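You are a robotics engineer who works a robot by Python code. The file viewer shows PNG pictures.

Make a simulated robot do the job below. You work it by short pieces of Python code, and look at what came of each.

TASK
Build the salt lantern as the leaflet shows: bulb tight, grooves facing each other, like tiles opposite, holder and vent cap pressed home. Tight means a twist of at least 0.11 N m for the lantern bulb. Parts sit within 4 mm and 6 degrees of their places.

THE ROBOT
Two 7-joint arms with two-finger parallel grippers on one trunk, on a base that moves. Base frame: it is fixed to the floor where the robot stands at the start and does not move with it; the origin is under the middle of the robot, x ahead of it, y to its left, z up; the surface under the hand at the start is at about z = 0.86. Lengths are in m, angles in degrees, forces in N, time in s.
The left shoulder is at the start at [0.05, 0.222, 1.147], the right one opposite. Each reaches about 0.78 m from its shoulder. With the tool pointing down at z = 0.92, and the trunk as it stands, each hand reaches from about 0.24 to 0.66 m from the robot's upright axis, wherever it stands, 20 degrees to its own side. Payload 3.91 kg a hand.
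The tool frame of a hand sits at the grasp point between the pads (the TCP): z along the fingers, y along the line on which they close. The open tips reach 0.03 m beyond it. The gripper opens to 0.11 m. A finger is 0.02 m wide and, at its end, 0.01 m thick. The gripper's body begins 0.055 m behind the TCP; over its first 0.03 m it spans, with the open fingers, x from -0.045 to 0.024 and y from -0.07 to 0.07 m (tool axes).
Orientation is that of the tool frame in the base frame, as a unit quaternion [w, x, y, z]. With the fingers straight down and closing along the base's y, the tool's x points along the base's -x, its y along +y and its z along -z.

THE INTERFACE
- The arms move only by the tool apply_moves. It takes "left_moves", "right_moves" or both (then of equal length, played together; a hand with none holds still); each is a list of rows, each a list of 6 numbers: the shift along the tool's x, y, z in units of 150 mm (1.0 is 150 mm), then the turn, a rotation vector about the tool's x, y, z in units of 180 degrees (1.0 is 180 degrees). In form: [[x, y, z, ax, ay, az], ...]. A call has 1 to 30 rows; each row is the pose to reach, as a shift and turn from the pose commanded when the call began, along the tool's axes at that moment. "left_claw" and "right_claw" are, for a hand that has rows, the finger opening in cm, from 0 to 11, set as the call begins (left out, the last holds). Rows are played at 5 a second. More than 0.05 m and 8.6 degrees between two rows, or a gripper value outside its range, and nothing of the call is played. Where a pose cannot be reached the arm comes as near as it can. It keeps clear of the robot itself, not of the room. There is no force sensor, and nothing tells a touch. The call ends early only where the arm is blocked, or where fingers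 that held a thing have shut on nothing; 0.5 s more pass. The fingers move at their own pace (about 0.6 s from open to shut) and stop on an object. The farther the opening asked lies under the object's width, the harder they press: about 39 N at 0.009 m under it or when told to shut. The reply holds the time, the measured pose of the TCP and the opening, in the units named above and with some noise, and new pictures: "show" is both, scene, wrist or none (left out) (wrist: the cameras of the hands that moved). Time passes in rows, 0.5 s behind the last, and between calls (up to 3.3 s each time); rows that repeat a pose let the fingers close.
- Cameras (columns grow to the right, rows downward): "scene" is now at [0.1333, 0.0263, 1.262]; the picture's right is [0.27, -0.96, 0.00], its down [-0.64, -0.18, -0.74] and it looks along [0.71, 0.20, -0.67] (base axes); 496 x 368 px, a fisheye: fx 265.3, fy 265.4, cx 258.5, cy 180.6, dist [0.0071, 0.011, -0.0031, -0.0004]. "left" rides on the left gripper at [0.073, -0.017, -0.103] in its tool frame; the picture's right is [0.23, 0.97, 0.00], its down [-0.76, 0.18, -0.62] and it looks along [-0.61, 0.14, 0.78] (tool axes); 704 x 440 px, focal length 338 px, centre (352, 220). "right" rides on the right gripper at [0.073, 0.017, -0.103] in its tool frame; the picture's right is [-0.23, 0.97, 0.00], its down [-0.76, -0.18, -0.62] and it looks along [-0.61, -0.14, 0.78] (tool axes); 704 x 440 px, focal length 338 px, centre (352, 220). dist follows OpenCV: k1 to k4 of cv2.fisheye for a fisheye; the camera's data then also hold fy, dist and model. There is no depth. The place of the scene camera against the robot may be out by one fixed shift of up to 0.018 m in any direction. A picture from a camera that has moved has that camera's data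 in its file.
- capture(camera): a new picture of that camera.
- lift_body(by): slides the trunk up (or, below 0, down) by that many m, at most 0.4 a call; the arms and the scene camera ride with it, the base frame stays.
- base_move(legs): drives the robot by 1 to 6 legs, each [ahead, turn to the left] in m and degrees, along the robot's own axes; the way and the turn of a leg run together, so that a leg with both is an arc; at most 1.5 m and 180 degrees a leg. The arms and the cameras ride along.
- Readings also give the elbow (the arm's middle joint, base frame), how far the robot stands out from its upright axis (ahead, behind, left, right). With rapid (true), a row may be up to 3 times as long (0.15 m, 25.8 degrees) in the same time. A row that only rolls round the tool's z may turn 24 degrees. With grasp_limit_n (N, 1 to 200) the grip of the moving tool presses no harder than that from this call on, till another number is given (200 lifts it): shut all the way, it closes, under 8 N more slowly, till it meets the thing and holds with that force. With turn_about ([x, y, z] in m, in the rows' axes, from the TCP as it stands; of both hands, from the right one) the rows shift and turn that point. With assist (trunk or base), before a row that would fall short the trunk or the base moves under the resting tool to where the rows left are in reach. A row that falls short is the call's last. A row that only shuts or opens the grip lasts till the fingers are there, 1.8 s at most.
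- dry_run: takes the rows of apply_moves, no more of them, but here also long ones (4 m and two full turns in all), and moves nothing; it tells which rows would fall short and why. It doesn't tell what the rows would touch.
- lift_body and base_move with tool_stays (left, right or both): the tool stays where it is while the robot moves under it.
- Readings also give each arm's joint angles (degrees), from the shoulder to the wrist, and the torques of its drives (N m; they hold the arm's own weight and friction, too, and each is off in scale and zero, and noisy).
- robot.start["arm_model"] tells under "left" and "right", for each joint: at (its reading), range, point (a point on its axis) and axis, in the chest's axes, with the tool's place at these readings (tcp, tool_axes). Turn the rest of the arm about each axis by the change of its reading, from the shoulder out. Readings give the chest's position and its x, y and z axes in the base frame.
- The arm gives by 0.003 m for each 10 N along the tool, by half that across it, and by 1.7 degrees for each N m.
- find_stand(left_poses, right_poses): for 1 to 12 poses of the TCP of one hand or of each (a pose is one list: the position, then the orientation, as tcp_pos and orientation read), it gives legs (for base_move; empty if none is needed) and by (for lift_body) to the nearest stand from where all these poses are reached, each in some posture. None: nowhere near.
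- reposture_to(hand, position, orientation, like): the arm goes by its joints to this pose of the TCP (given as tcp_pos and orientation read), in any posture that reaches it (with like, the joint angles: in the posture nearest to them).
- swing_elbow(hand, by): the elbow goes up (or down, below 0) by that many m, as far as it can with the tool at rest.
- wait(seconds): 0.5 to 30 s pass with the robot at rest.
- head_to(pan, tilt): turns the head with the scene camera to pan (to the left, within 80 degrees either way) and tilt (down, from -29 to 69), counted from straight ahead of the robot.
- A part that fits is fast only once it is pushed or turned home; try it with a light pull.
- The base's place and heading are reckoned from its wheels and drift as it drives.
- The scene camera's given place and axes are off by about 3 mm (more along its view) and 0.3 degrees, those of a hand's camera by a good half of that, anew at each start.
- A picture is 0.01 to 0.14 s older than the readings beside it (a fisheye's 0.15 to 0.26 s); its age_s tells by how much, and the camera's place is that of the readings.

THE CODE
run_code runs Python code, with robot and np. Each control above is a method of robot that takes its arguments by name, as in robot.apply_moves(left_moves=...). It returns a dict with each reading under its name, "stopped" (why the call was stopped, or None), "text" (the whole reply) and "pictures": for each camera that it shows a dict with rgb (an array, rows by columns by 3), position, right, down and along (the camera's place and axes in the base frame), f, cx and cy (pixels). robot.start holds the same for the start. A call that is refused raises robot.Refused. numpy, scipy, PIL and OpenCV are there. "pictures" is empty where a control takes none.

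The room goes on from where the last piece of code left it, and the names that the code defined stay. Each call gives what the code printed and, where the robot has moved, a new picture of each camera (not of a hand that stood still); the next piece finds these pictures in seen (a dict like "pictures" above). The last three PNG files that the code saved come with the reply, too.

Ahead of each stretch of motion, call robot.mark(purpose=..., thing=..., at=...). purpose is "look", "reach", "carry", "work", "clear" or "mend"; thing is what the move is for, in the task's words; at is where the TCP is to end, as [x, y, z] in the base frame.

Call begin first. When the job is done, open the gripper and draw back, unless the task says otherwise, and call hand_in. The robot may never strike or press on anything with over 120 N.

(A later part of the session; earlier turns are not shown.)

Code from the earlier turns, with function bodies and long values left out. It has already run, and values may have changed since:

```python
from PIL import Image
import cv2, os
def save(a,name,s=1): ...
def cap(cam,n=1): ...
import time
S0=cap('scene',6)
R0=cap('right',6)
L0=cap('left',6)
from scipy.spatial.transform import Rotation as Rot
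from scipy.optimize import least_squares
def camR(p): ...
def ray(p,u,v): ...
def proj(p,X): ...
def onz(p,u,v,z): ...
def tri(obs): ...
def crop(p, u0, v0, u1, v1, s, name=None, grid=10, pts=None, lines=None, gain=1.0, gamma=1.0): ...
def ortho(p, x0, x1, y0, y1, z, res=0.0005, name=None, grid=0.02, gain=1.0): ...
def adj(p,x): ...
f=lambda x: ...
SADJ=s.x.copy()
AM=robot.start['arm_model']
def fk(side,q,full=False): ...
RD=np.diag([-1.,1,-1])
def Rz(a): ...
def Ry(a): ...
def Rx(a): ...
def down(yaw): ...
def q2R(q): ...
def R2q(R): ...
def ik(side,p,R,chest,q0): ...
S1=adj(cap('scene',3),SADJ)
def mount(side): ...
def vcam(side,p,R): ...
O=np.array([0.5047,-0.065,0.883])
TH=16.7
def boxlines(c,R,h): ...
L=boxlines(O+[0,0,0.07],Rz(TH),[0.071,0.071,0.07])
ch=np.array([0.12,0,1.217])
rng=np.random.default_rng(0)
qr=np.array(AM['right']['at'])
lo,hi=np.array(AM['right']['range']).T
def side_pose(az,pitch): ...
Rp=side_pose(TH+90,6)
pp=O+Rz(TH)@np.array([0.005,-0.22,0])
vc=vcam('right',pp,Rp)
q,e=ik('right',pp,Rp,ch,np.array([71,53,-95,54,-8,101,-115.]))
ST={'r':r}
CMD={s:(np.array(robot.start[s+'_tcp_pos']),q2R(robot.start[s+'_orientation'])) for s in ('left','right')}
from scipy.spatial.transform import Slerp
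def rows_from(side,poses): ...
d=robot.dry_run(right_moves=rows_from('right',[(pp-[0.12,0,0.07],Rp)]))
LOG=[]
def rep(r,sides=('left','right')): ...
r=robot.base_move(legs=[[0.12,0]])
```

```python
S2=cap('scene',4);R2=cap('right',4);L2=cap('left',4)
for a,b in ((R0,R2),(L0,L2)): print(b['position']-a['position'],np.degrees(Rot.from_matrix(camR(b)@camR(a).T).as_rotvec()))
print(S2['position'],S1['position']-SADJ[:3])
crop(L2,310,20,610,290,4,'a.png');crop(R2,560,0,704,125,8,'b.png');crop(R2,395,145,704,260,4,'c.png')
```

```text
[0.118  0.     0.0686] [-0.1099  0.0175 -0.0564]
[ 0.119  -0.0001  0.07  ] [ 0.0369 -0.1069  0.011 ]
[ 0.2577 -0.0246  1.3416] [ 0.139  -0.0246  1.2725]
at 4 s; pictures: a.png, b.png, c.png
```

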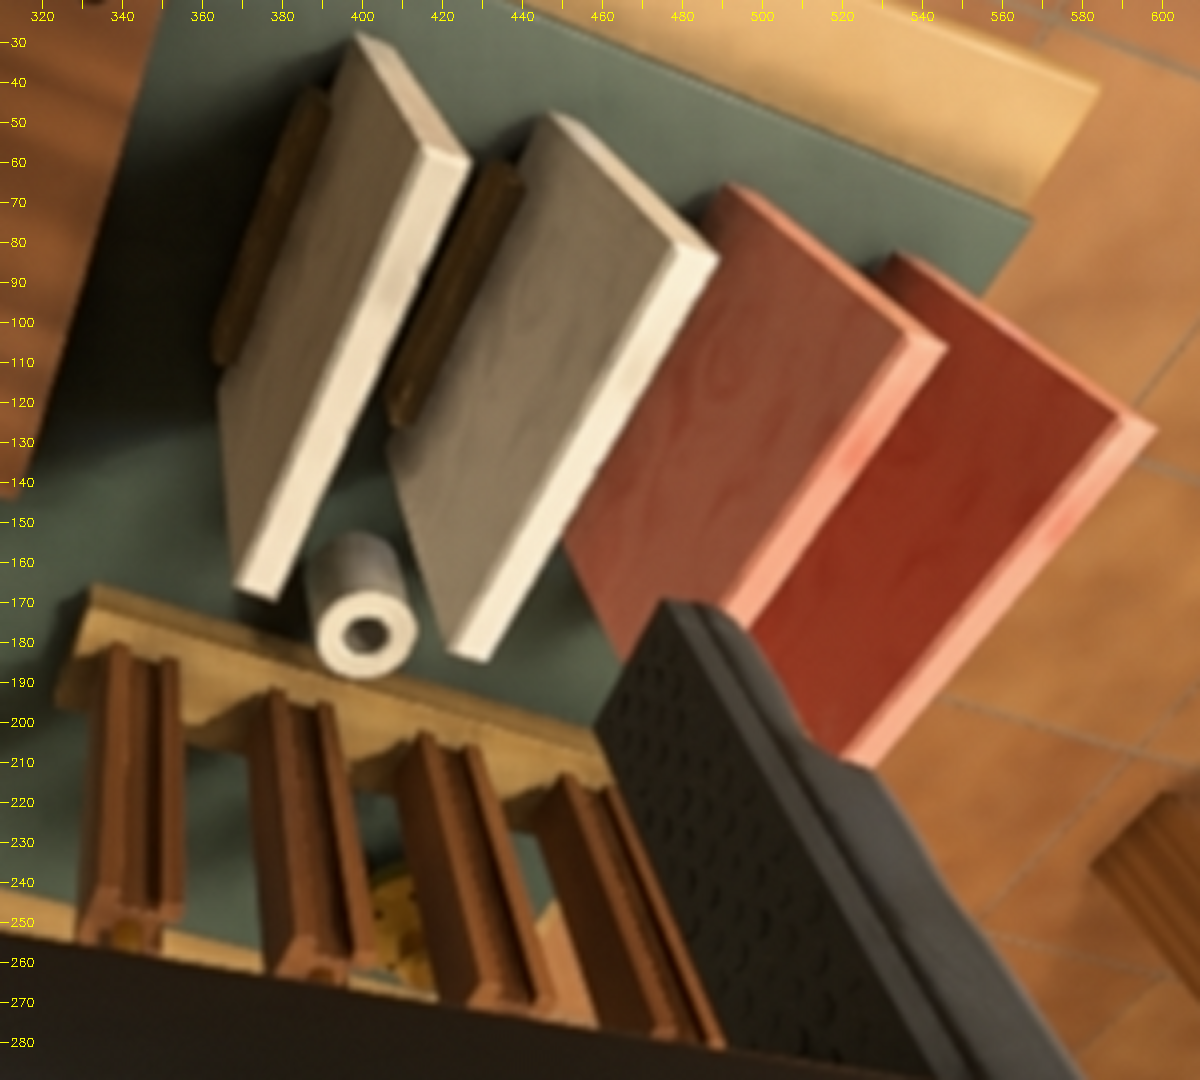

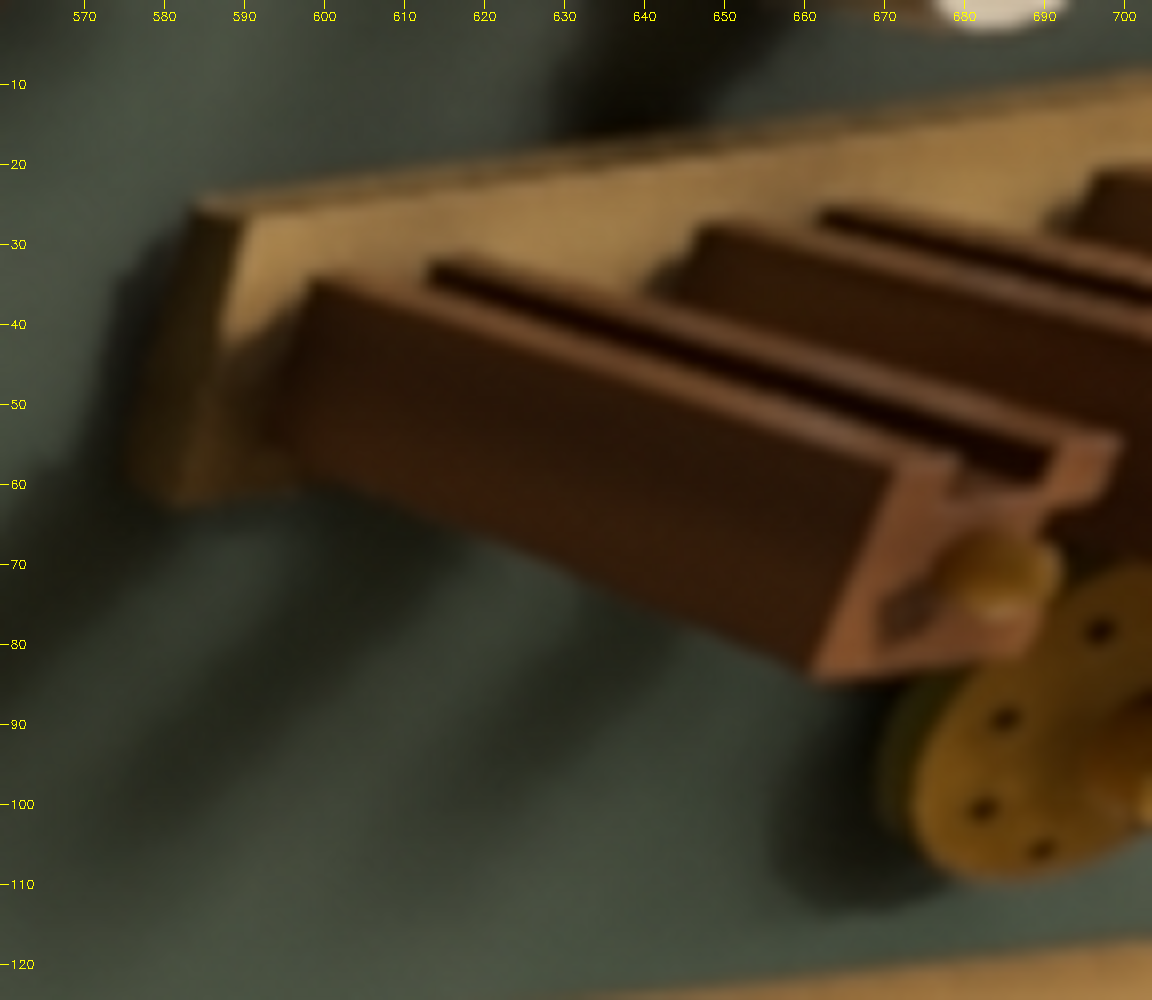

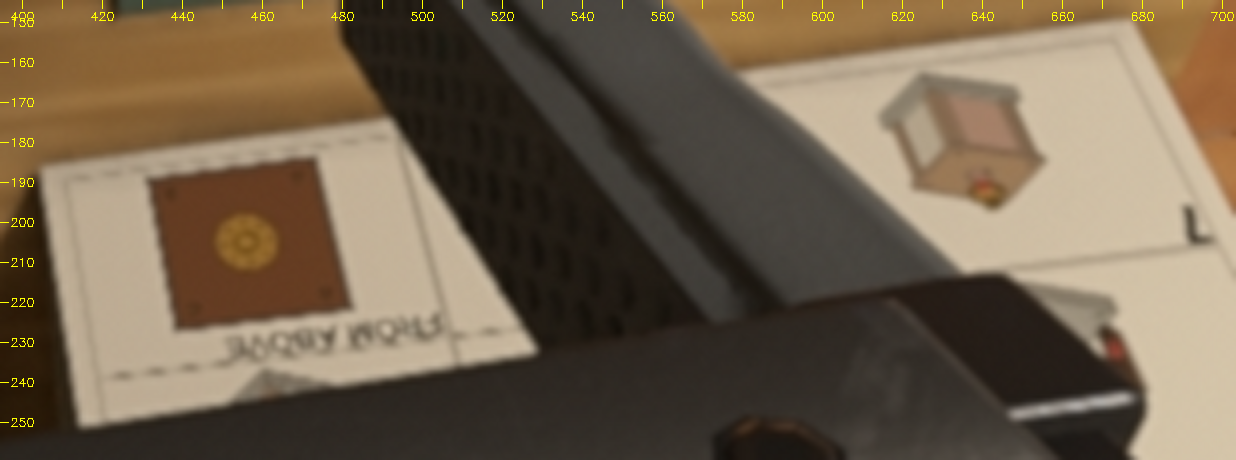

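```python
import itertools
from scipy.ndimage import map_coordinates, gaussian_filter
def seg(a,b,step=0.003,trim=0.0012):
    a=np.array(a,float);b=np.array(b,float);return ('s',a,b)
def samp(e,n):
    if e[0]=='s':
        t=(np.arange(n)+1)/(n+1);P=e[1]+t[:,None]*(e[2]-e[1]);T=np.tile(e[2]-e[1],(n,1))
    else:
        _,c,R,r=e;a=np.arange(n)/n*2*np.pi
        P=c+r*(np.cos(a)[:,None]*R[:,0]+np.sin(a)[:,None]*R[:,1]);T=-np.sin(a)[:,None]*R[:,0]+np.cos(a)[:,None]*R[:,1]
    return P,T/np.linalg.norm(T,axis=1)[:,None]
def nsamp(e): return int(np.clip(np.linalg.norm(e[2]-e[1])/0.003,2,20)) if e[0]=='s' else (36 if e[3]>0.006 else 16)
def box(c,R,h): return (np.array(c,float),R,np.array(h,float))
def box_e(b): return [seg(*l) for l in boxlines(*b)]
def poly_e(c,R,pts,z): 
    P=[c+R@np.array([x,y,z]) for x,y in pts];return [seg(P[i],P[(i+1)%len(P)]) for i in range(len(P))]
def hidden(P,cam,solids,shr=0.0003):
    h=np.zeros(len(P),bool)
    for c,R,hh in solids:
        o=(P-c)@R;d=(cam-P)@R;d=np.where(np.abs(d)<1e-12,1e-12,d);H=hh-shr
        t1=(-H-o)/d;t2=(H-o)/d
        tn=np.minimum(t1,t2).max(1);tf=np.maximum(t1,t2).min(1)
        h|=(tn<tf)&(tf>0)&(tn<1)
    return h
def grip_solids(p,R,w,m=0.002):
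    S=[box(p+R@np.array([-0.0105,0,-0.085]),R,[0.0345+m,0.07+m,0.03+m])]
    for s in (-1,1):
        S.append(box(p+R@np.array([0,s*(w/2+0.005),0.0]),R,[0.01+m,0.005+m,0.03+m]))
        S.append(box(p+R@np.array([0,s*(w/2+0.007),-0.025]),R,[0.01+m,0.007+m,0.032+m]))
    return S
def find_edges(p,P,T,rng):
    if 'f32' not in p: p['f32']=gaussian_filter(p['rgb'].astype(np.float32),(0.5,0.5,0))
    uv=proj(p,P);t=proj(p,P+T*1e-4)-uv;t/=np.linalg.norm(t,axis=1)[:,None]+1e-12;n=np.stack([-t[:,1],t[:,0]],1)
    s=np.arange(-rng-1,rng+1.01,0.25);prof=0
    for k in (-0.7,0,0.7):
        q=uv[:,None]+n[:,None]*s[None,:,None]+t[:,None]*k
        prof=prof+np.stack([map_coordinates(p['f32'][...,c],[q[...,1],q[...,0]],order=1,mode='nearest') for c in range(3)],-1)/3
    g=np.linalg.norm(prof[:,4:]-prof[:,:-4],axis=2);g=gaussian_filter(g,(0,1.5));s=s[2:-2]
    pk=np.zeros_like(g,bool);pk[:,1:-1]=(g[:,1:-1]>=g[:,:-2])&(g[:,1:-1]>=g[:,2:])
    sc=np.sqrt(g)*pk*np.exp(-0.5*(s/(rng*0.7))**2);i=np.clip(sc.argmax(1),1,len(s)-2);k=np.arange(len(P))
    a,b,c=g[k,i-1],g[k,i],g[k,i+1];off=s[i]+0.25*0.5*(a-c)/np.minimum(a-2*b+c,-1e-6)
    H,W=p['rgb'].shape[:2]
    ok=(sc[k,i]>0)&(b>3.0)&(uv[:,0]>3)&(uv[:,0]<W-4)&(uv[:,1]>3)&(uv[:,1]<H-4)&(((P-p['position'])@p['along'])>0.02)
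    return uv+n*off[:,None],n,ok,b
def fit(model,x0,sig,rngs=(5,3,2,1.5),px=0.7,verbose=True,prior=None):
    # model(x)-> list of (picture, edges, solids)
    names=list(sig);sg=np.array([sig[k] for k in names]);v0=np.array([x0[k] for k in names],float);v=np.zeros(len(names))
    vp=np.zeros(len(names)) if prior is None else (np.array([prior.get(k,x0[k]) for k in names])-v0)/sg
    mk=lambda v:{**x0,**dict(zip(names,v0+v*sg))}
    for rg in rngs:
        obs=[]
        for p,E,S in model(mk(v)):
            ns=[nsamp(e) for e in E];PT=[samp(e,n) for e,n in zip(E,ns)]
            P=np.vstack([a for a,b in PT]);T=np.vstack([b for a,b in PT])
            tg,n,ok,st=find_edges(p,P,T,rg);ok&=~hidden(P,p['position'],S)
            obs.append((ns,ok,tg[ok],n[ok],np.clip(st[ok]/12,0.3,1)))
        def res(v):
            out=[]
            for (p,E,S),(ns,ok,tg,n,w) in zip(model(mk(v)),obs):
                P=np.vstack([samp(e,k)[0] for e,k in zip(E,ns)])[ok]
                d=((proj(p,P)-tg)*n).sum(1);c=rg*0.3
                out.append(w*np.sign(d)*c*np.sqrt(np.log1p((d/c)**2))/px)
            return np.concatenate(out+[v-vp])
        s=least_squares(res,v,max_nfev=12,diff_step=None);v=s.x
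    x=mk(v);sd=np.sqrt(np.diag(np.linalg.inv(s.jac.T@s.jac)))*sg
    if verbose:
        print('n',[int(o[1].sum()) for o in obs],'rms px %.2f'%(np.sqrt(np.mean(s.fun[:-len(v)]**2))*px))
        print('  '.join('%s=%.4f(%.4f)'%(k,x[k],e) for k,e in zip(names,sd)))
    return x
def overlay(p,E,S,name=None,s=None,bb=None,gain=1.0,gamma=0.8,size=1100):
    PT=[samp(e,nsamp(e)*3)[0] for e in E];P=np.vstack(PT);P=P[~hidden(P,p['position'],S)];uv=proj(p,P)
    H,W=p['rgb'].shape[:2];uv=uv[(uv[:,0]>0)&(uv[:,0]<W)&(uv[:,1]>0)&(uv[:,1]<H)]
    if bb is None: bb=[max(int(uv[:,0].min())-12,0),max(int(uv[:,1].min())-12,0),min(int(uv[:,0].max())+12,W),min(int(uv[:,1].max())+12,H)]
    if s is None: s=max(1,int(min(size*1.3/(bb[2]-bb[0]),size/(bb[3]-bb[1]))))
    c=crop(p,*bb,s,gain=gain,gamma=gamma,grid=10 if s>3 else 20)
    for q in uv: cv2.circle(c,(int(((q[0]-bb[0]+.5)*s-.5)*16),int(((q[1]-bb[1]+.5)*s-.5)*16)),14,(0,255,255),-1,cv2.LINE_AA,4)
    if name: Image.fromarray(c).save(name)
    return c
def pose(x,n): return np.array([x[n+'x'],x[n+'y'],x[n+'z']]),Rot.from_rotvec(np.radians([x.get(n+'a',0),x.get(n+'b',0),0])).as_matrix()@Rz(x.get(n+'t',0))
sq=lambda h,cx=0,cy=0:[(cx-h,cy-h),(cx+h,cy-h),(cx+h,cy+h),(cx-h,cy+h)]
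def m_base(x,c,R):
    b=box(c-R[:,2]*x['bH']/2,R,[x['bW']/2,x['bW']/2,x['bH']/2]);E=poly_e(c,R,sq(x['bW']/2),0)+[('c',c,R,x['bR'])]
    for i,j in sq(x['sp']/2): E+=poly_e(c,R,sq(x['sW']/2,i,j),0)
    return E,[b]
def m_roof(x,c,R):
    b=box(c-R[:,2]*x['rH']/2,R,[x['rW']/2,x['rW']/2,x['rH']/2]);E=box_e(b)+[('c',c,R,x['rR'])]
    for i,j in sq(x['sp']/2): E.append(('c',c+R@np.array([i,j,0]),R,x['rr']))
    return E,[b]
def m_tile(x,c,R):
    b=box(c+R[:,2]*x['tH']/2,R,[x['tL']/2,x['tT']/2,x['tH']/2]);return box_e(b),[b]
def m_post(x,c,R):   # c: shoulder centre, grooves to -x and +y
    h=x['pW']/2;g=x['gW']/2;d=h-x['gD'];H=x['pH']
    pts=[(-h,-h),(h,-h),(h,h),(g,h),(g,d),(-g,d),(-g,h),(-h,h),(-h,g),(-d,g),(-d,-g),(-h,-g)]
    E=poly_e(c,R,pts,0)+poly_e(c,R,pts,H)+[seg(c+R@np.array([a,b,0]),c+R@np.array([a,b,H])) for a,b in pts]
    B=lambda x0,x1,y0,y1:box(c+R@np.array([(x0+x1)/2,(y0+y1)/2,H/2]),R,[(x1-x0)/2,(y1-y0)/2,H/2])
    return E,[B(-h,h,-h,-g),B(g,h,-h,h),B(-d,h,-h,d),B(-h,-g,g,h),box(c+R[:,2]*(H+0.006),R,[0.004,0.004,0.006])]
def m_holder(x,c,R):  # c: top centre
    return [('c',c,R,x['hR']),('c',c,R,x['hr'])],[box(c-R[:,2]*x['hH']/2,R@Rz(a),[x['hR']*.92,x['hR']*.38,x['hH']/2]) for a in (0,45,90,135)]
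KIND={'B':m_base,'R':m_roof,'T':m_tile,'P':m_post,'H':m_holder}
def scene(x,names,occl=()):
    E=[];S=[]
    for n in list(names)+list(occl):
        e,s=KIND[n[0]](x,*pose(x,n));S+=s
        if n in names:E+=e
    return E,S
print('holder',tri([(L2,400.8,178),(R0,698,119.5)]))
print('post1 top -x-y',tri([(L2,334,241.5),(R2,671.5,57.5),(R0,682.5,205)]),'-x+y',tri([(L2,355,245.5),(R2,699.5,53.8)]),'+x-y',tri([(R0,670.5,223),(R2,660.5,84.3)]))
print('post1 bot -x-y',tri([(L2,337,180.3),(R2,599,34),(R0,609,150.5)]))
print('tile1 top',tri([(L2,415,55.5),(L0,376,234)]),onz(L2,367.5,165.5,0.988),onz(L2,378.5,169.5,0.988),onz(L2,420.5,182,0.988))
```

```text
holder (array([0.5594, 0.3404, 0.9116]), [array([-0.4,  1.2]), array([ 0.1, -1.4])])
post1 top -x-y (array([0.5917, 0.2692, 1.0066]), [array([-0.6,  0.8]), array([1.3, 0.4]), array([-0.9, -1.6])]) -x+y (array([0.5933, 0.2922, 1.0051]), [array([0.2, 0.7]), array([-0.7, -0.6])]) +x-y (array([0.6138, 0.2643, 1.009 ]), [array([-0.4,  0. ]), array([ 0.4, -0.1])])
post1 bot -x-y (array([0.5924, 0.2684, 0.8902]), [array([-0.5,  0.6]), array([0.2, 0.5]), array([ 0.1, -1.2])])
tile1 top (array([0.4133, 0.2948, 0.983 ]), [array([-0.6, -0.1]), array([0.6, 0.1])]) [0.5091 0.2836 0.988 ] [0.5109 0.2944 0.988 ] [0.5148 0.3365 0.988 ]
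at 4 s; pictures: none, as the robot has not moved
```

```python
def path(side,wps,v=0.2,w=36,blend=0.03,nmin=2,ease=True):
    # smooth path through waypoints [(p,R)], from the commanded pose; v m/s, w deg/s (peak)
    W=[CMD[side]]+[(np.array(p,float),R) for p,R in wps]
    dur=np.array([max(np.linalg.norm(b[0]-a[0])/v,np.degrees(Rot.from_matrix(a[1].T@b[1]).magnitude())/w,1e-4) for a,b in zip(W[:-1],W[1:])])
    tk=np.r_[0,np.cumsum(dur)];T=tk[-1];sl=Slerp(tk,Rot.from_matrix([a[1] for a in W]));Pk=np.array([a[0] for a in W])
    pos=lambda t:np.array([np.interp(t,tk,Pk[:,i]) for i in range(3)])
    ta=min(0.4,T) if ease else 1e-6;n=max(nmin,int(np.ceil((T+ta)/0.2)));out=[]
    for t in np.arange(1,n+1)/n*(T+ta):
        s=t*t/2/ta if t<ta else (T-(T+ta-t)**2/2/ta if t>T else t-ta/2);s=min(max(s,0),T)
        h=min(blend/v,s,T-s)
        out.append((np.mean([pos(s+k*h) for k in np.linspace(-1,1,9)],0),sl(s).as_matrix()))
    return out
def play(L=None,Rr=None,lc=None,rc=None,quiet=False,**kw):
    n=max(len(L or []),len(Rr or []));PP={}
    if L: PP['left']=L+[L[-1]]*(n-len(L))
    if Rr: PP['right']=Rr+[Rr[-1]]*(n-len(Rr))
    for i in range(0,n,30):
        a=dict(kw)
        for s in PP: a[s+'_moves']=rows_from(s,PP[s][i:i+30])
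        if lc is not None: a['left_claw']=lc
        if rc is not None: a['right_claw']=rc
        r=robot.apply_moves(**a)
        for s in PP: CMD[s]=PP[s][min(i+30,n)-1]
        if r['stopped']: print('STOPPED',r['text']);break
    if quiet and not r['stopped']: ST['r']=r;LOG.append((r,{k:(v[0].copy(),v[1].copy()) for k,v in CMD.items()}))
    else: rep(r,list(PP))
    return r
def go(wps,claw=None,side='left',v=0.2,w=36,blend=0.03,nmin=2,**kw):
    P=path(side,wps,v,w,blend,nmin)
    return play(L=P,lc=claw,**kw) if side=='left' else play(Rr=P,rc=claw,**kw)
def snap(cam,n=3):
    p=cap(cam,n);p.pop('r');r=ST['r'];p['cam']=cam
    p['cmd']={k:(v[0].copy(),v[1].copy()) for k,v in CMD.items()}
    p['meas']={s:(np.array(r[s+'_tcp_pos']),q2R(r[s+'_orientation'])) for s in CMD};p['w']={s:r[s+'_grip_width'] for s in CMD}
    return p
def mark(purpose,thing,at): robot.mark(purpose=purpose,thing=thing,at=[round(float(a),4) for a in at])
for p_,cam,r_ in ((R0,'right',robot.start),(L0,'left',robot.start),(R2,'right',ST['r']),(L2,'left',ST['r']),(S0,'scene',robot.start),(S2,'scene',ST['r'])):
    p_['cam']=cam;p_['meas']={s:(np.array(r_[s+'_tcp_pos']),q2R(r_[s+'_orientation'])) for s in CMD};p_['cmd']=p_['meas'];p_['w']={s:0.11 for s in CMD}
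RPARK=(np.array([0.573,-0.274,1.01]),side_pose(TH+90,1))
mark('reach','lantern base (wait beside it to steady it)',RPARK[0])
r=go([RPARK],side='right',w=40)
```

```text
t 7.9 stopped None chest [0.1187, -0.0011, 1.2157]
right [ 0.5733 -0.2746  1.0105] err mm [ 0.3 -0.6  0.5] deg [ 0.38 -0.09 -0.31] w 0.1101 
   q [59.5, 47.1, -74.2, 46.5, -17.1, 107.0, -110.5] tau [11.64, 5.35, 4.31, 2.05, 0.86, 0.33, 0.03]
at 8 s; pictures: scene, right
```

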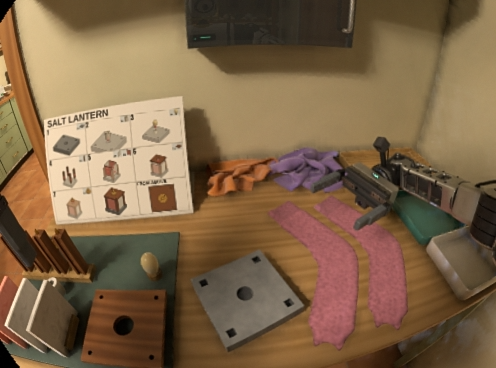

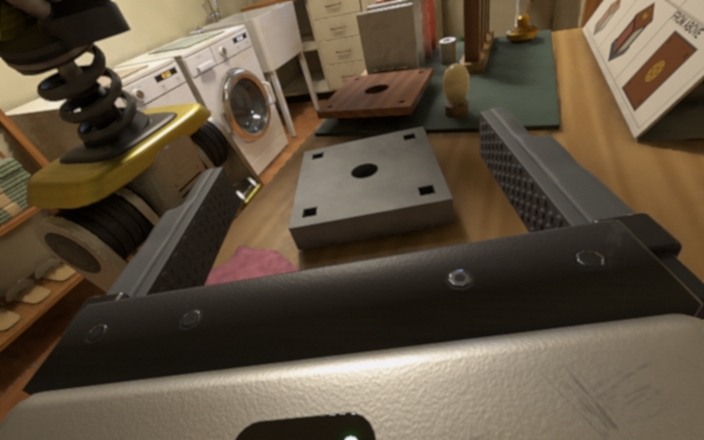

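```python
MAT=-5.8
def tilt(yaw,a): return Rz(yaw)@Ry(-a)@RD
pg=np.array([0.528,0.343,1.10]);Rg=tilt(MAT,3)
q1,e=ik('left',pg,Rg,np.array(ST['r']['chest position']),np.array([100,60,-90,95,95,-95,30.]));print(q1,e)
mark('reach','holder',pg)
r=robot.reposture_to(hand='left',position=list(pg),orientation=R2q(Rg),like=[float(a) for a in q1])
CMD['left']=(pg,Rg);rep(r)
r=robot.head_to(pan=14,tilt=52);rep(r)
S3=snap('scene',4);R3=snap('right',4);L3=snap('left',4)
```

```text
[101.4018  71.6861 -89.3303 107.7378  95.4414 -97.2534  30.6507] 0.0005044727281466876
t 12.1 stopped None chest [0.1189, -0.0011, 1.2162]
left [0.5285 0.343  1.1001] err mm [0.5 0.  0.1] deg [-0.07  0.13 -0.05] w 0.1099 
   q [97.0, 71.4, -84.2, 107.7, 94.6, -98.7, 31.0] tau [7.81, -1.8, 8.05, -0.15, 0.09, -0.02, 0.0]
right [ 0.5734 -0.2748  1.0104] err mm [ 0.4 -0.8  0.4] deg [ 0.1  -0.19 -0.26] w 0.1101 
   q [60.0, 47.2, -75.5, 46.4, -16.5, 106.9, -110.9] tau [11.82, 4.77, 4.3, 1.57, 0.86, 0.47, 0.07]
t 13.4 stopped None chest [0.1187, -0.001, 1.2162]
left [0.5283 0.3431 1.1001] err mm [0.3 0.1 0.1] deg [-0.07  0.13 -0.05] w 0.1099 
   q [96.9, 71.5, -84.2, 107.7, 94.6, -98.6, 31.0] tau [7.69, -1.58, 7.81, 0.09, 0.06, 0.01, -0.06]
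right [ 0.5733 -0.2748  1.0105] err mm [ 0.3 -0.8  0.5] deg [ 0.1  -0.19 -0.26] w 0.1101 
   q [60.0, 47.2, -75.5, 46.4, -16.5, 106.9, -110.9] tau [11.74, 4.8, 4.23, 1.76, 0.86, 0.44, 0.07]
at 13 s; pictures: scene, left
```

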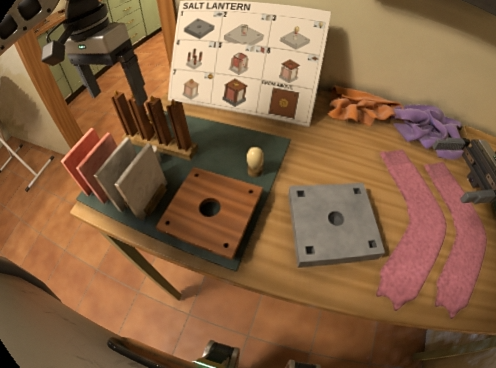

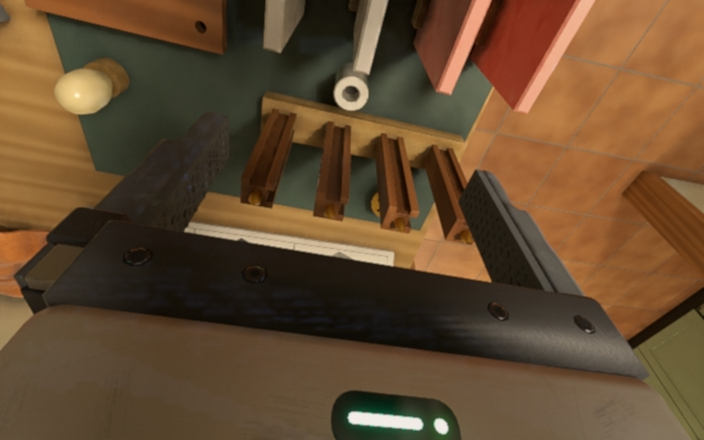

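```python
def mnt(p):
    t,R=p['meas'][p['cam']];return R.T@(p['position']-t),R.T@camR(p)
for p_ in (L0,L2,L3,R0,R2,R3):
    t,M=mnt(p_);print(p_['cam'],t,np.degrees(Rot.from_matrix(M@mount(p_['cam'])[1].T).as_rotvec()))
X=dict(bW=0.157,bH=0.022,bR=0.015,sp=0.118,sW=0.0135,rW=0.152,rH=0.01,rR=0.02,rr=0.0042,tL=0.101,tT=0.01,tH=0.12,pW=0.024,gW=0.012,gD=0.005,pH=0.122,hR=0.0145,hr=0.007,hH=0.048)
def setp(n,x,y,z,t=0): X.update({n+'x':x,n+'y':y,n+'z':z,n+'t':t,n+'a':0,n+'b':0})
setp('B',0.5047,-0.065,0.883,16.7);setp('R',0.465,0.1645,0.896,-5.8);setp('H',0.5594,0.3404,0.9116)
for i in range(4):
    c=np.array([0.4645,0.294,0.863])+Rz(MAT)@[0,0.0545*i,0];setp('T%d'%i,*c,MAT)
    c=np.array([0.605,0.279,0.885])+Rz(MAT)@[0,0.050*i,0];setp('P%d'%i,*c,MAT)
ALL=['B','R','H']+['T%d'%i for i in range(4)]+['P%d'%i for i in range(4)]
def gs(p): 
    S=[]
    for s in ('left','right'): S+=grip_solids(*p['meas'][s],p['w'][s],0.003)
    return S
E,S=scene(X,ALL)
overlay(L3,E,S+gs(L3),'a.png',bb=[220,0,600,260]);overlay(L2,E,S+gs(L2),'b.png',bb=[300,0,620,290])
crop(S3,160,0,335,130,8,'c.png',grid=0)
```

```text
left [ 0.0697 -0.017  -0.1025] [ 0. -0. -0.]
left [ 0.0707 -0.0174 -0.1026] [-0.0369 -0.1069 -0.011 ]
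left [ 0.0718 -0.0177 -0.1017] [ 0.0026 -0.112  -0.0962]
right [ 0.0712  0.0186 -0.1047] [-0. -0.  0.]
right [ 0.0706  0.0189 -0.103 ] [0.1099 0.0172 0.0564]
right [ 0.0716  0.0178 -0.1007] [ 0.1353 -0.1102  0.1207]
at 13 s; pictures: a.png, b.png, c.png
```

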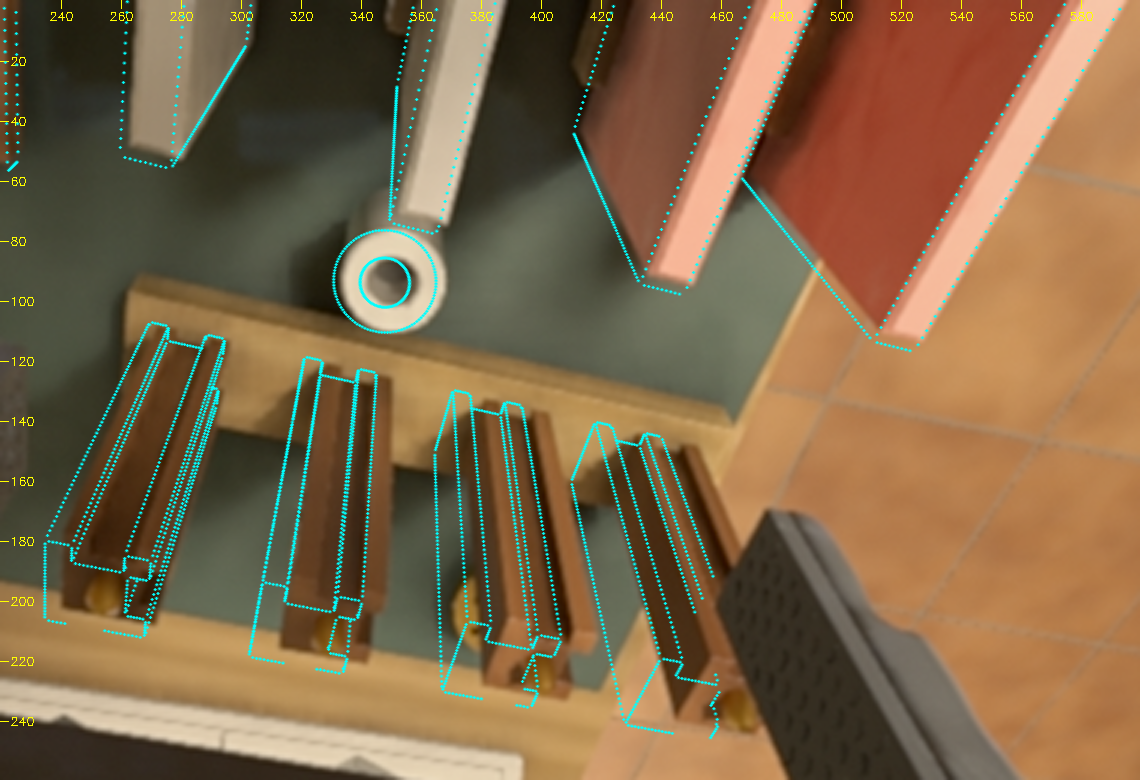

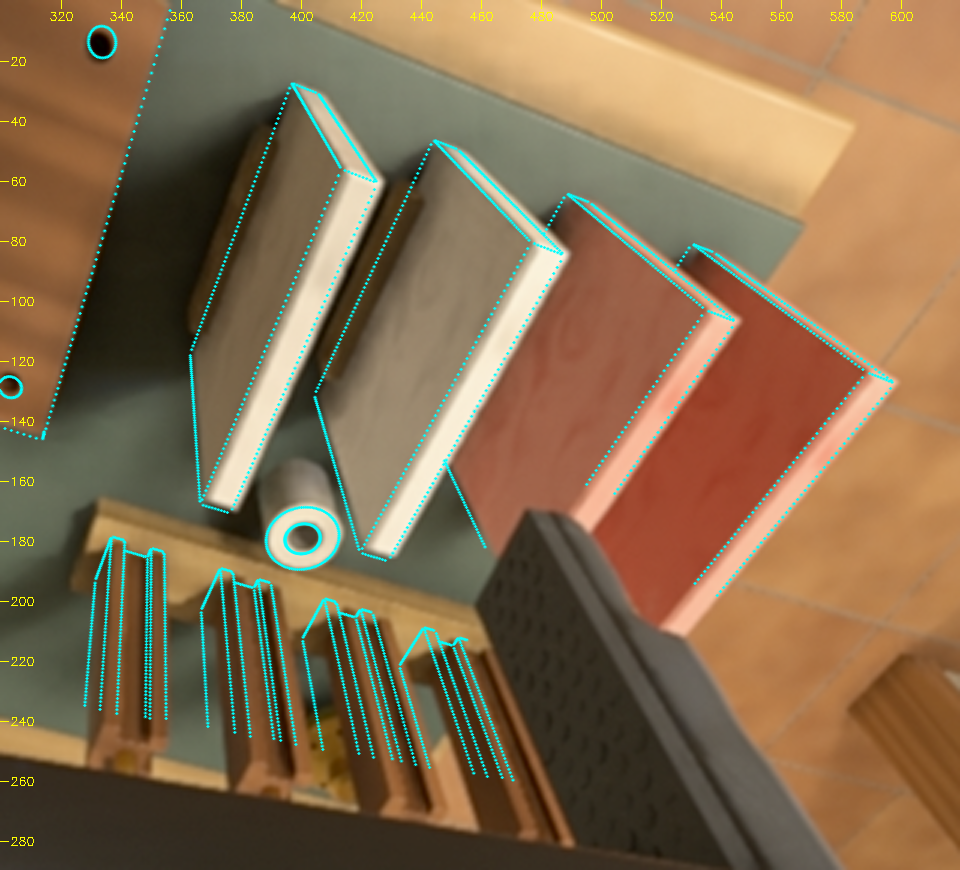

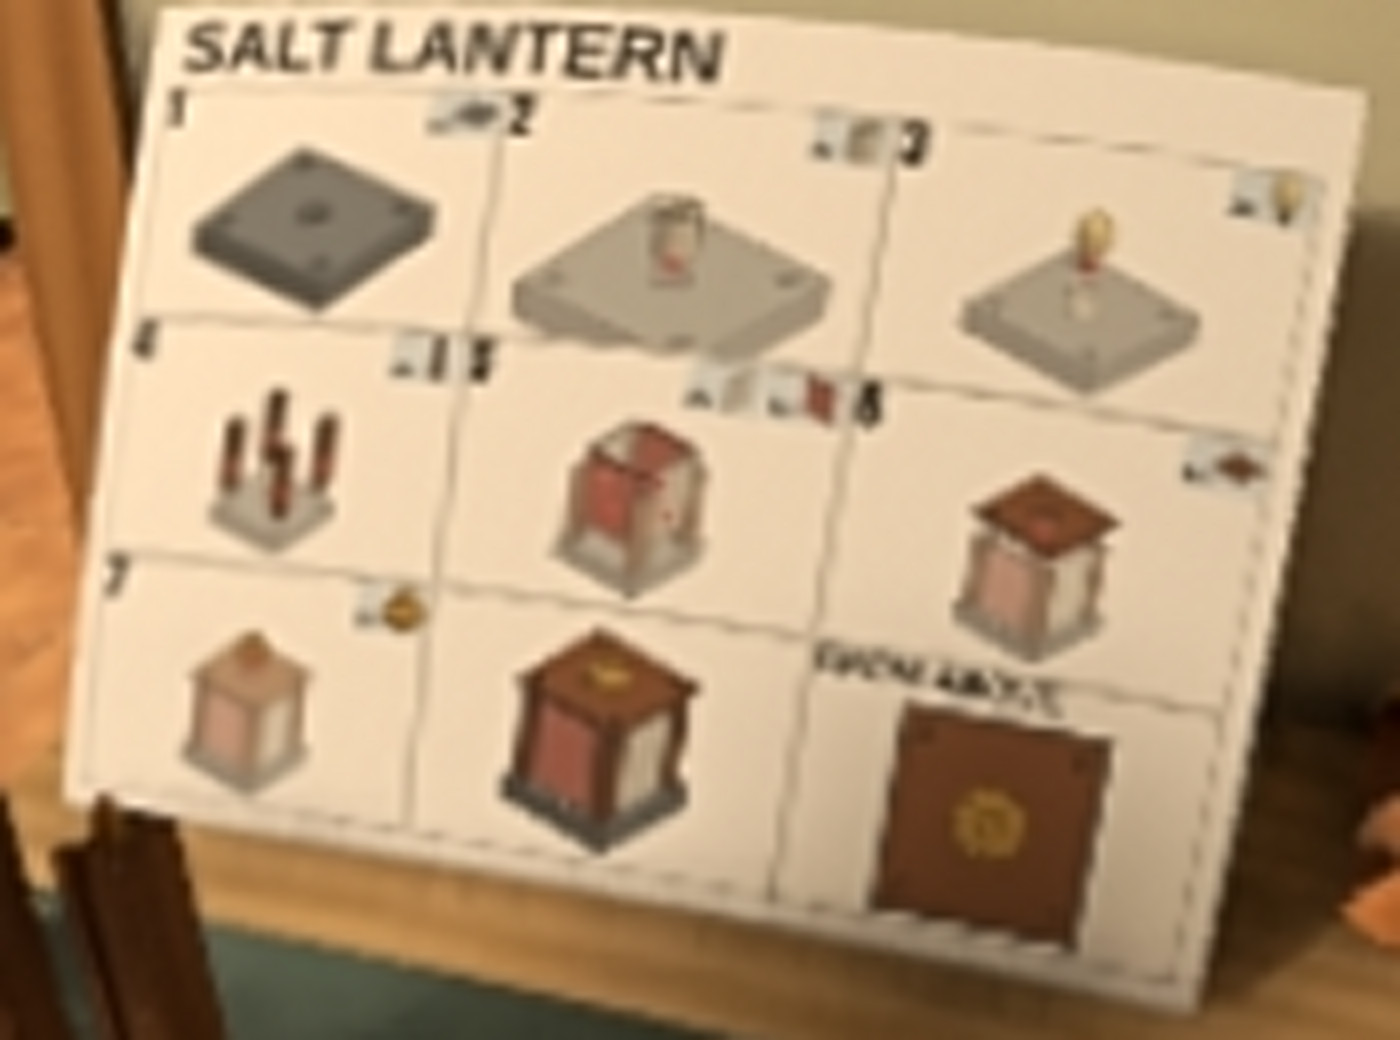

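```python
def sampE(E,ns):
    P=[];T=[]
    for e,n in zip(E,ns):
        a,b=samp(e,n);P.append(a);T.append(b)
    return np.vstack(P),np.vstack(T)
def mkfast(E,ns):
    # linear map from stacked control vectors to samples
    idx=np.repeat(np.arange(len(E)),ns);W=[]
    for e,n in zip(E,ns):
        if e[0]=='s': t=(np.arange(n)+1)/(n+1);W.append(np.stack([1-t,t,0*t],1))
        else: a=np.arange(n)/n*2*np.pi;W.append(np.stack([1+0*a,np.cos(a),np.sin(a)],1))
    W=np.vstack(W)
    def f(E):
        C=np.array([(e[1],e[2],e[1]) if e[0]=='s' else (e[1],e[3]*e[2][:,0],e[3]*e[2][:,1]) for e in E])
        return np.einsum('nk,nkj->nj',W,C[idx])
    return f
def fit(model,x0,sig,rngs=(5,3,2,1.5),px=0.7,verbose=True,prior=None,its=3,extra=None):
    names=list(sig);sg=np.array([sig[k] for k in names]);v0=np.array([x0.get(k,0) for k in names],float);v=np.zeros(len(names))
    vp=np.zeros(len(names)) if prior is None else (np.array([prior.get(k,x0.get(k,0)) for k in names])-v0)/sg
    mk=lambda v:{**x0,**dict(zip(names,v0+v*sg))}
    for rg in rngs:
        obs=[];cache={}
        for p,E,S in model(mk(v)):
            if id(E) not in cache:
                ns=[nsamp(e) for e in E];cache[id(E)]=(sampE(E,ns),mkfast(E,ns),E)
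            (P,T),f,_=cache[id(E)]
            tg,n,ok,st=find_edges(p,P,T,rg);ok&=~hidden(P,p['position'],S)
            obs.append((f,ok,tg[ok],n[ok],np.clip(st[ok]/12,0.3,1)))
        def res(v):
            out=[];c={};xx=mk(v);M=model(xx)
            for (p,E,S),(f,ok,tg,n,w) in zip(M,obs):
                if id(E) not in c: c[id(E)]=f(E)
                out.append(((proj(p,c[id(E)][ok])-tg)*n).sum(1))
            if extra: out.append(extra(xx))
            return np.concatenate(out)
        w0=np.concatenate([o[4] for o in obs]);m=len(w0)
        r0=res(v);J=np.stack([(res(v+1e-3*e)-r0)/1e-3 for e in np.eye(len(v))],1);dv=np.zeros(len(v))
        for it in range(15):
            d=r0+J@dv;w=np.ones(len(d));w[:m]=w0**2/(1+(d[:m]/(rg*0.3))**2)/px**2
            A=J.T@(J*w[:,None])+np.eye(len(v));dv=np.linalg.solve(A,-J.T@(w*r0)-(v-vp))
        v=v+dv
    x=mk(v);sd=np.sqrt(np.diag(np.linalg.inv(A)))*sg
    if verbose:
        print('n',[int(o[1].sum()) for o in obs],'median px %.2f'%np.median(np.abs(d[:m])))
        print('  '.join('%s=%.4f(%.4f)'%(k,x[k],e) for k,e in zip(names,sd) if not k.startswith('_')))
    return x
def vadj(p,x,n):
    q=adj(p,np.array([x.get('_%s%d'%(n,i),0) for i in range(6)]))
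    if 'f32' not in p: p['f32']=gaussian_filter(p['rgb'].astype(np.float32),(0.5,0.5,0))
    q['f32']=p['f32'];return q
def vsig(n,a=0.003,b=0.3): return {'_%s%d'%(n,i):(a if i<3 else np.radians(b)) for i in range(6)}
for i in range(4):
    c=np.array([0.4640,0.2955,0.863])+Rz(MAT)@[0,0.0545*i,0];setp('T%d'%i,*c,MAT)
    c=np.array([0.6045,0.280,0.885])+Rz(MAT)@[0,0.0545*i,0];setp('P%d'%i,*c,MAT)
X['pH']=0.119;X['pW']=0.023;X['tL']=0.099;X['Hy']+=0.002
V={'R0':R0,'L0':L0,'R2':R2,'L2':L2,'R3':R3,'L3':L3}
GS={k:gs(p) for k,p in V.items()}
def model(x):
    E,S=scene(x,['B','R','H','T0','T1','T2','T3'],['P0','P1','P2','P3'])
    return [(vadj(p,x,k),E,S+GS[k]) for k,p in V.items()]
sig={k:0.002 for k in ['bW','bR','sp','sW','rW','rH','rR','rr','tL','tT','tH','hR','hr']}
for n in ['B','R','H','T0','T1','T2','T3']:
    sig.update({n+'x':0.005,n+'y':0.005,n+'z':0.005})
    if n!='H': sig[n+'t']=1
for k in V: sig.update(vsig(k,0.002,0.2))
t=time.time();X1=fit(model,X,sig,rngs=(5,4,3,2,1.5));print(time.time()-t)
for k in V: print(k,np.array([X1['_%s%d'%(k,i)] for i in range(6)])*np.r_[[1000]*3,[57.3]*3])
E,S=scene(X1,ALL)
overlay(vadj(L3,X1,'L3'),E,S+gs(L3),'a.png',bb=[170,0,600,260]);overlay(vadj(R3,X1,'R3'),E,S+gs(R3),'b.png',bb=[270,0,560,260])
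```

```text
n [356, 278, 142, 676, 579, 293] median px 0.17
bW=0.1566(0.0004)  bR=0.0151(0.0001)  sp=0.1162(0.0003)  sW=0.0138(0.0002)  rW=0.1507(0.0004)  rH=0.0117(0.0002)  rR=0.0198(0.0001)  rr=0.0041(0.0001)  tL=0.1008(0.0003)  tT=0.0106(0.0001)  tH=0.1171(0.0005)  hR=0.0151(0.0001)  hr=0.0070(0.0001)  Bx=0.5018(0.0009)  By=-0.0639(0.0009)  Bz=0.8856(0.0011)  Bt=16.6272(0.0948)  Rx=0.4649(0.0008)  Ry=0.1646(0.0008)  Rz=0.8947(0.0010)  Rt=-5.9029(0.0905)  Hx=0.5624(0.0009)  Hy=0.3432(0.0010)  Hz=0.9055(0.0011)  T0x=0.4637(0.0008)  T0y=0.2956(0.0009)  T0z=0.8648(0.0012)  T0t=-6.0550(0.1315)  T1x=0.4691(0.0009)  T1y=0.3502(0.0010)  T1z=0.8648(0.0012)  T1t=-5.9429(0.1651)  T2x=0.4746(0.0009)  T2y=0.4046(0.0011)  T2z=0.8656(0.0014)  T2t=-6.0759(0.2819)  T3x=0.4797(0.0010)  T3y=0.4582(0.0013)  T3z=0.8668(0.0014)  T3t=-5.5864(0.2507)
1.350998878479004
R0 [ 0.0438  0.3419 -3.7402  0.0731 -0.0409 -0.0415]
L0 [-2.776   0.5758  2.959  -0.0211  0.0329  0.0559]
R2 [ 1.2594  0.0034 -2.4067 -0.0992  0.0611  0.008 ]
L2 [-1.3128 -0.9287  2.1363 -0.0696  0.0404  0.0942]
R3 [ 2.332  -0.2194 -2.5314  0.0362  0.1639 -0.0132]
L3 [ 0.772  -0.2753  2.7447  0.0888  0.0342  0.1119]
at 13 s; pictures: a.png, b.png
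```

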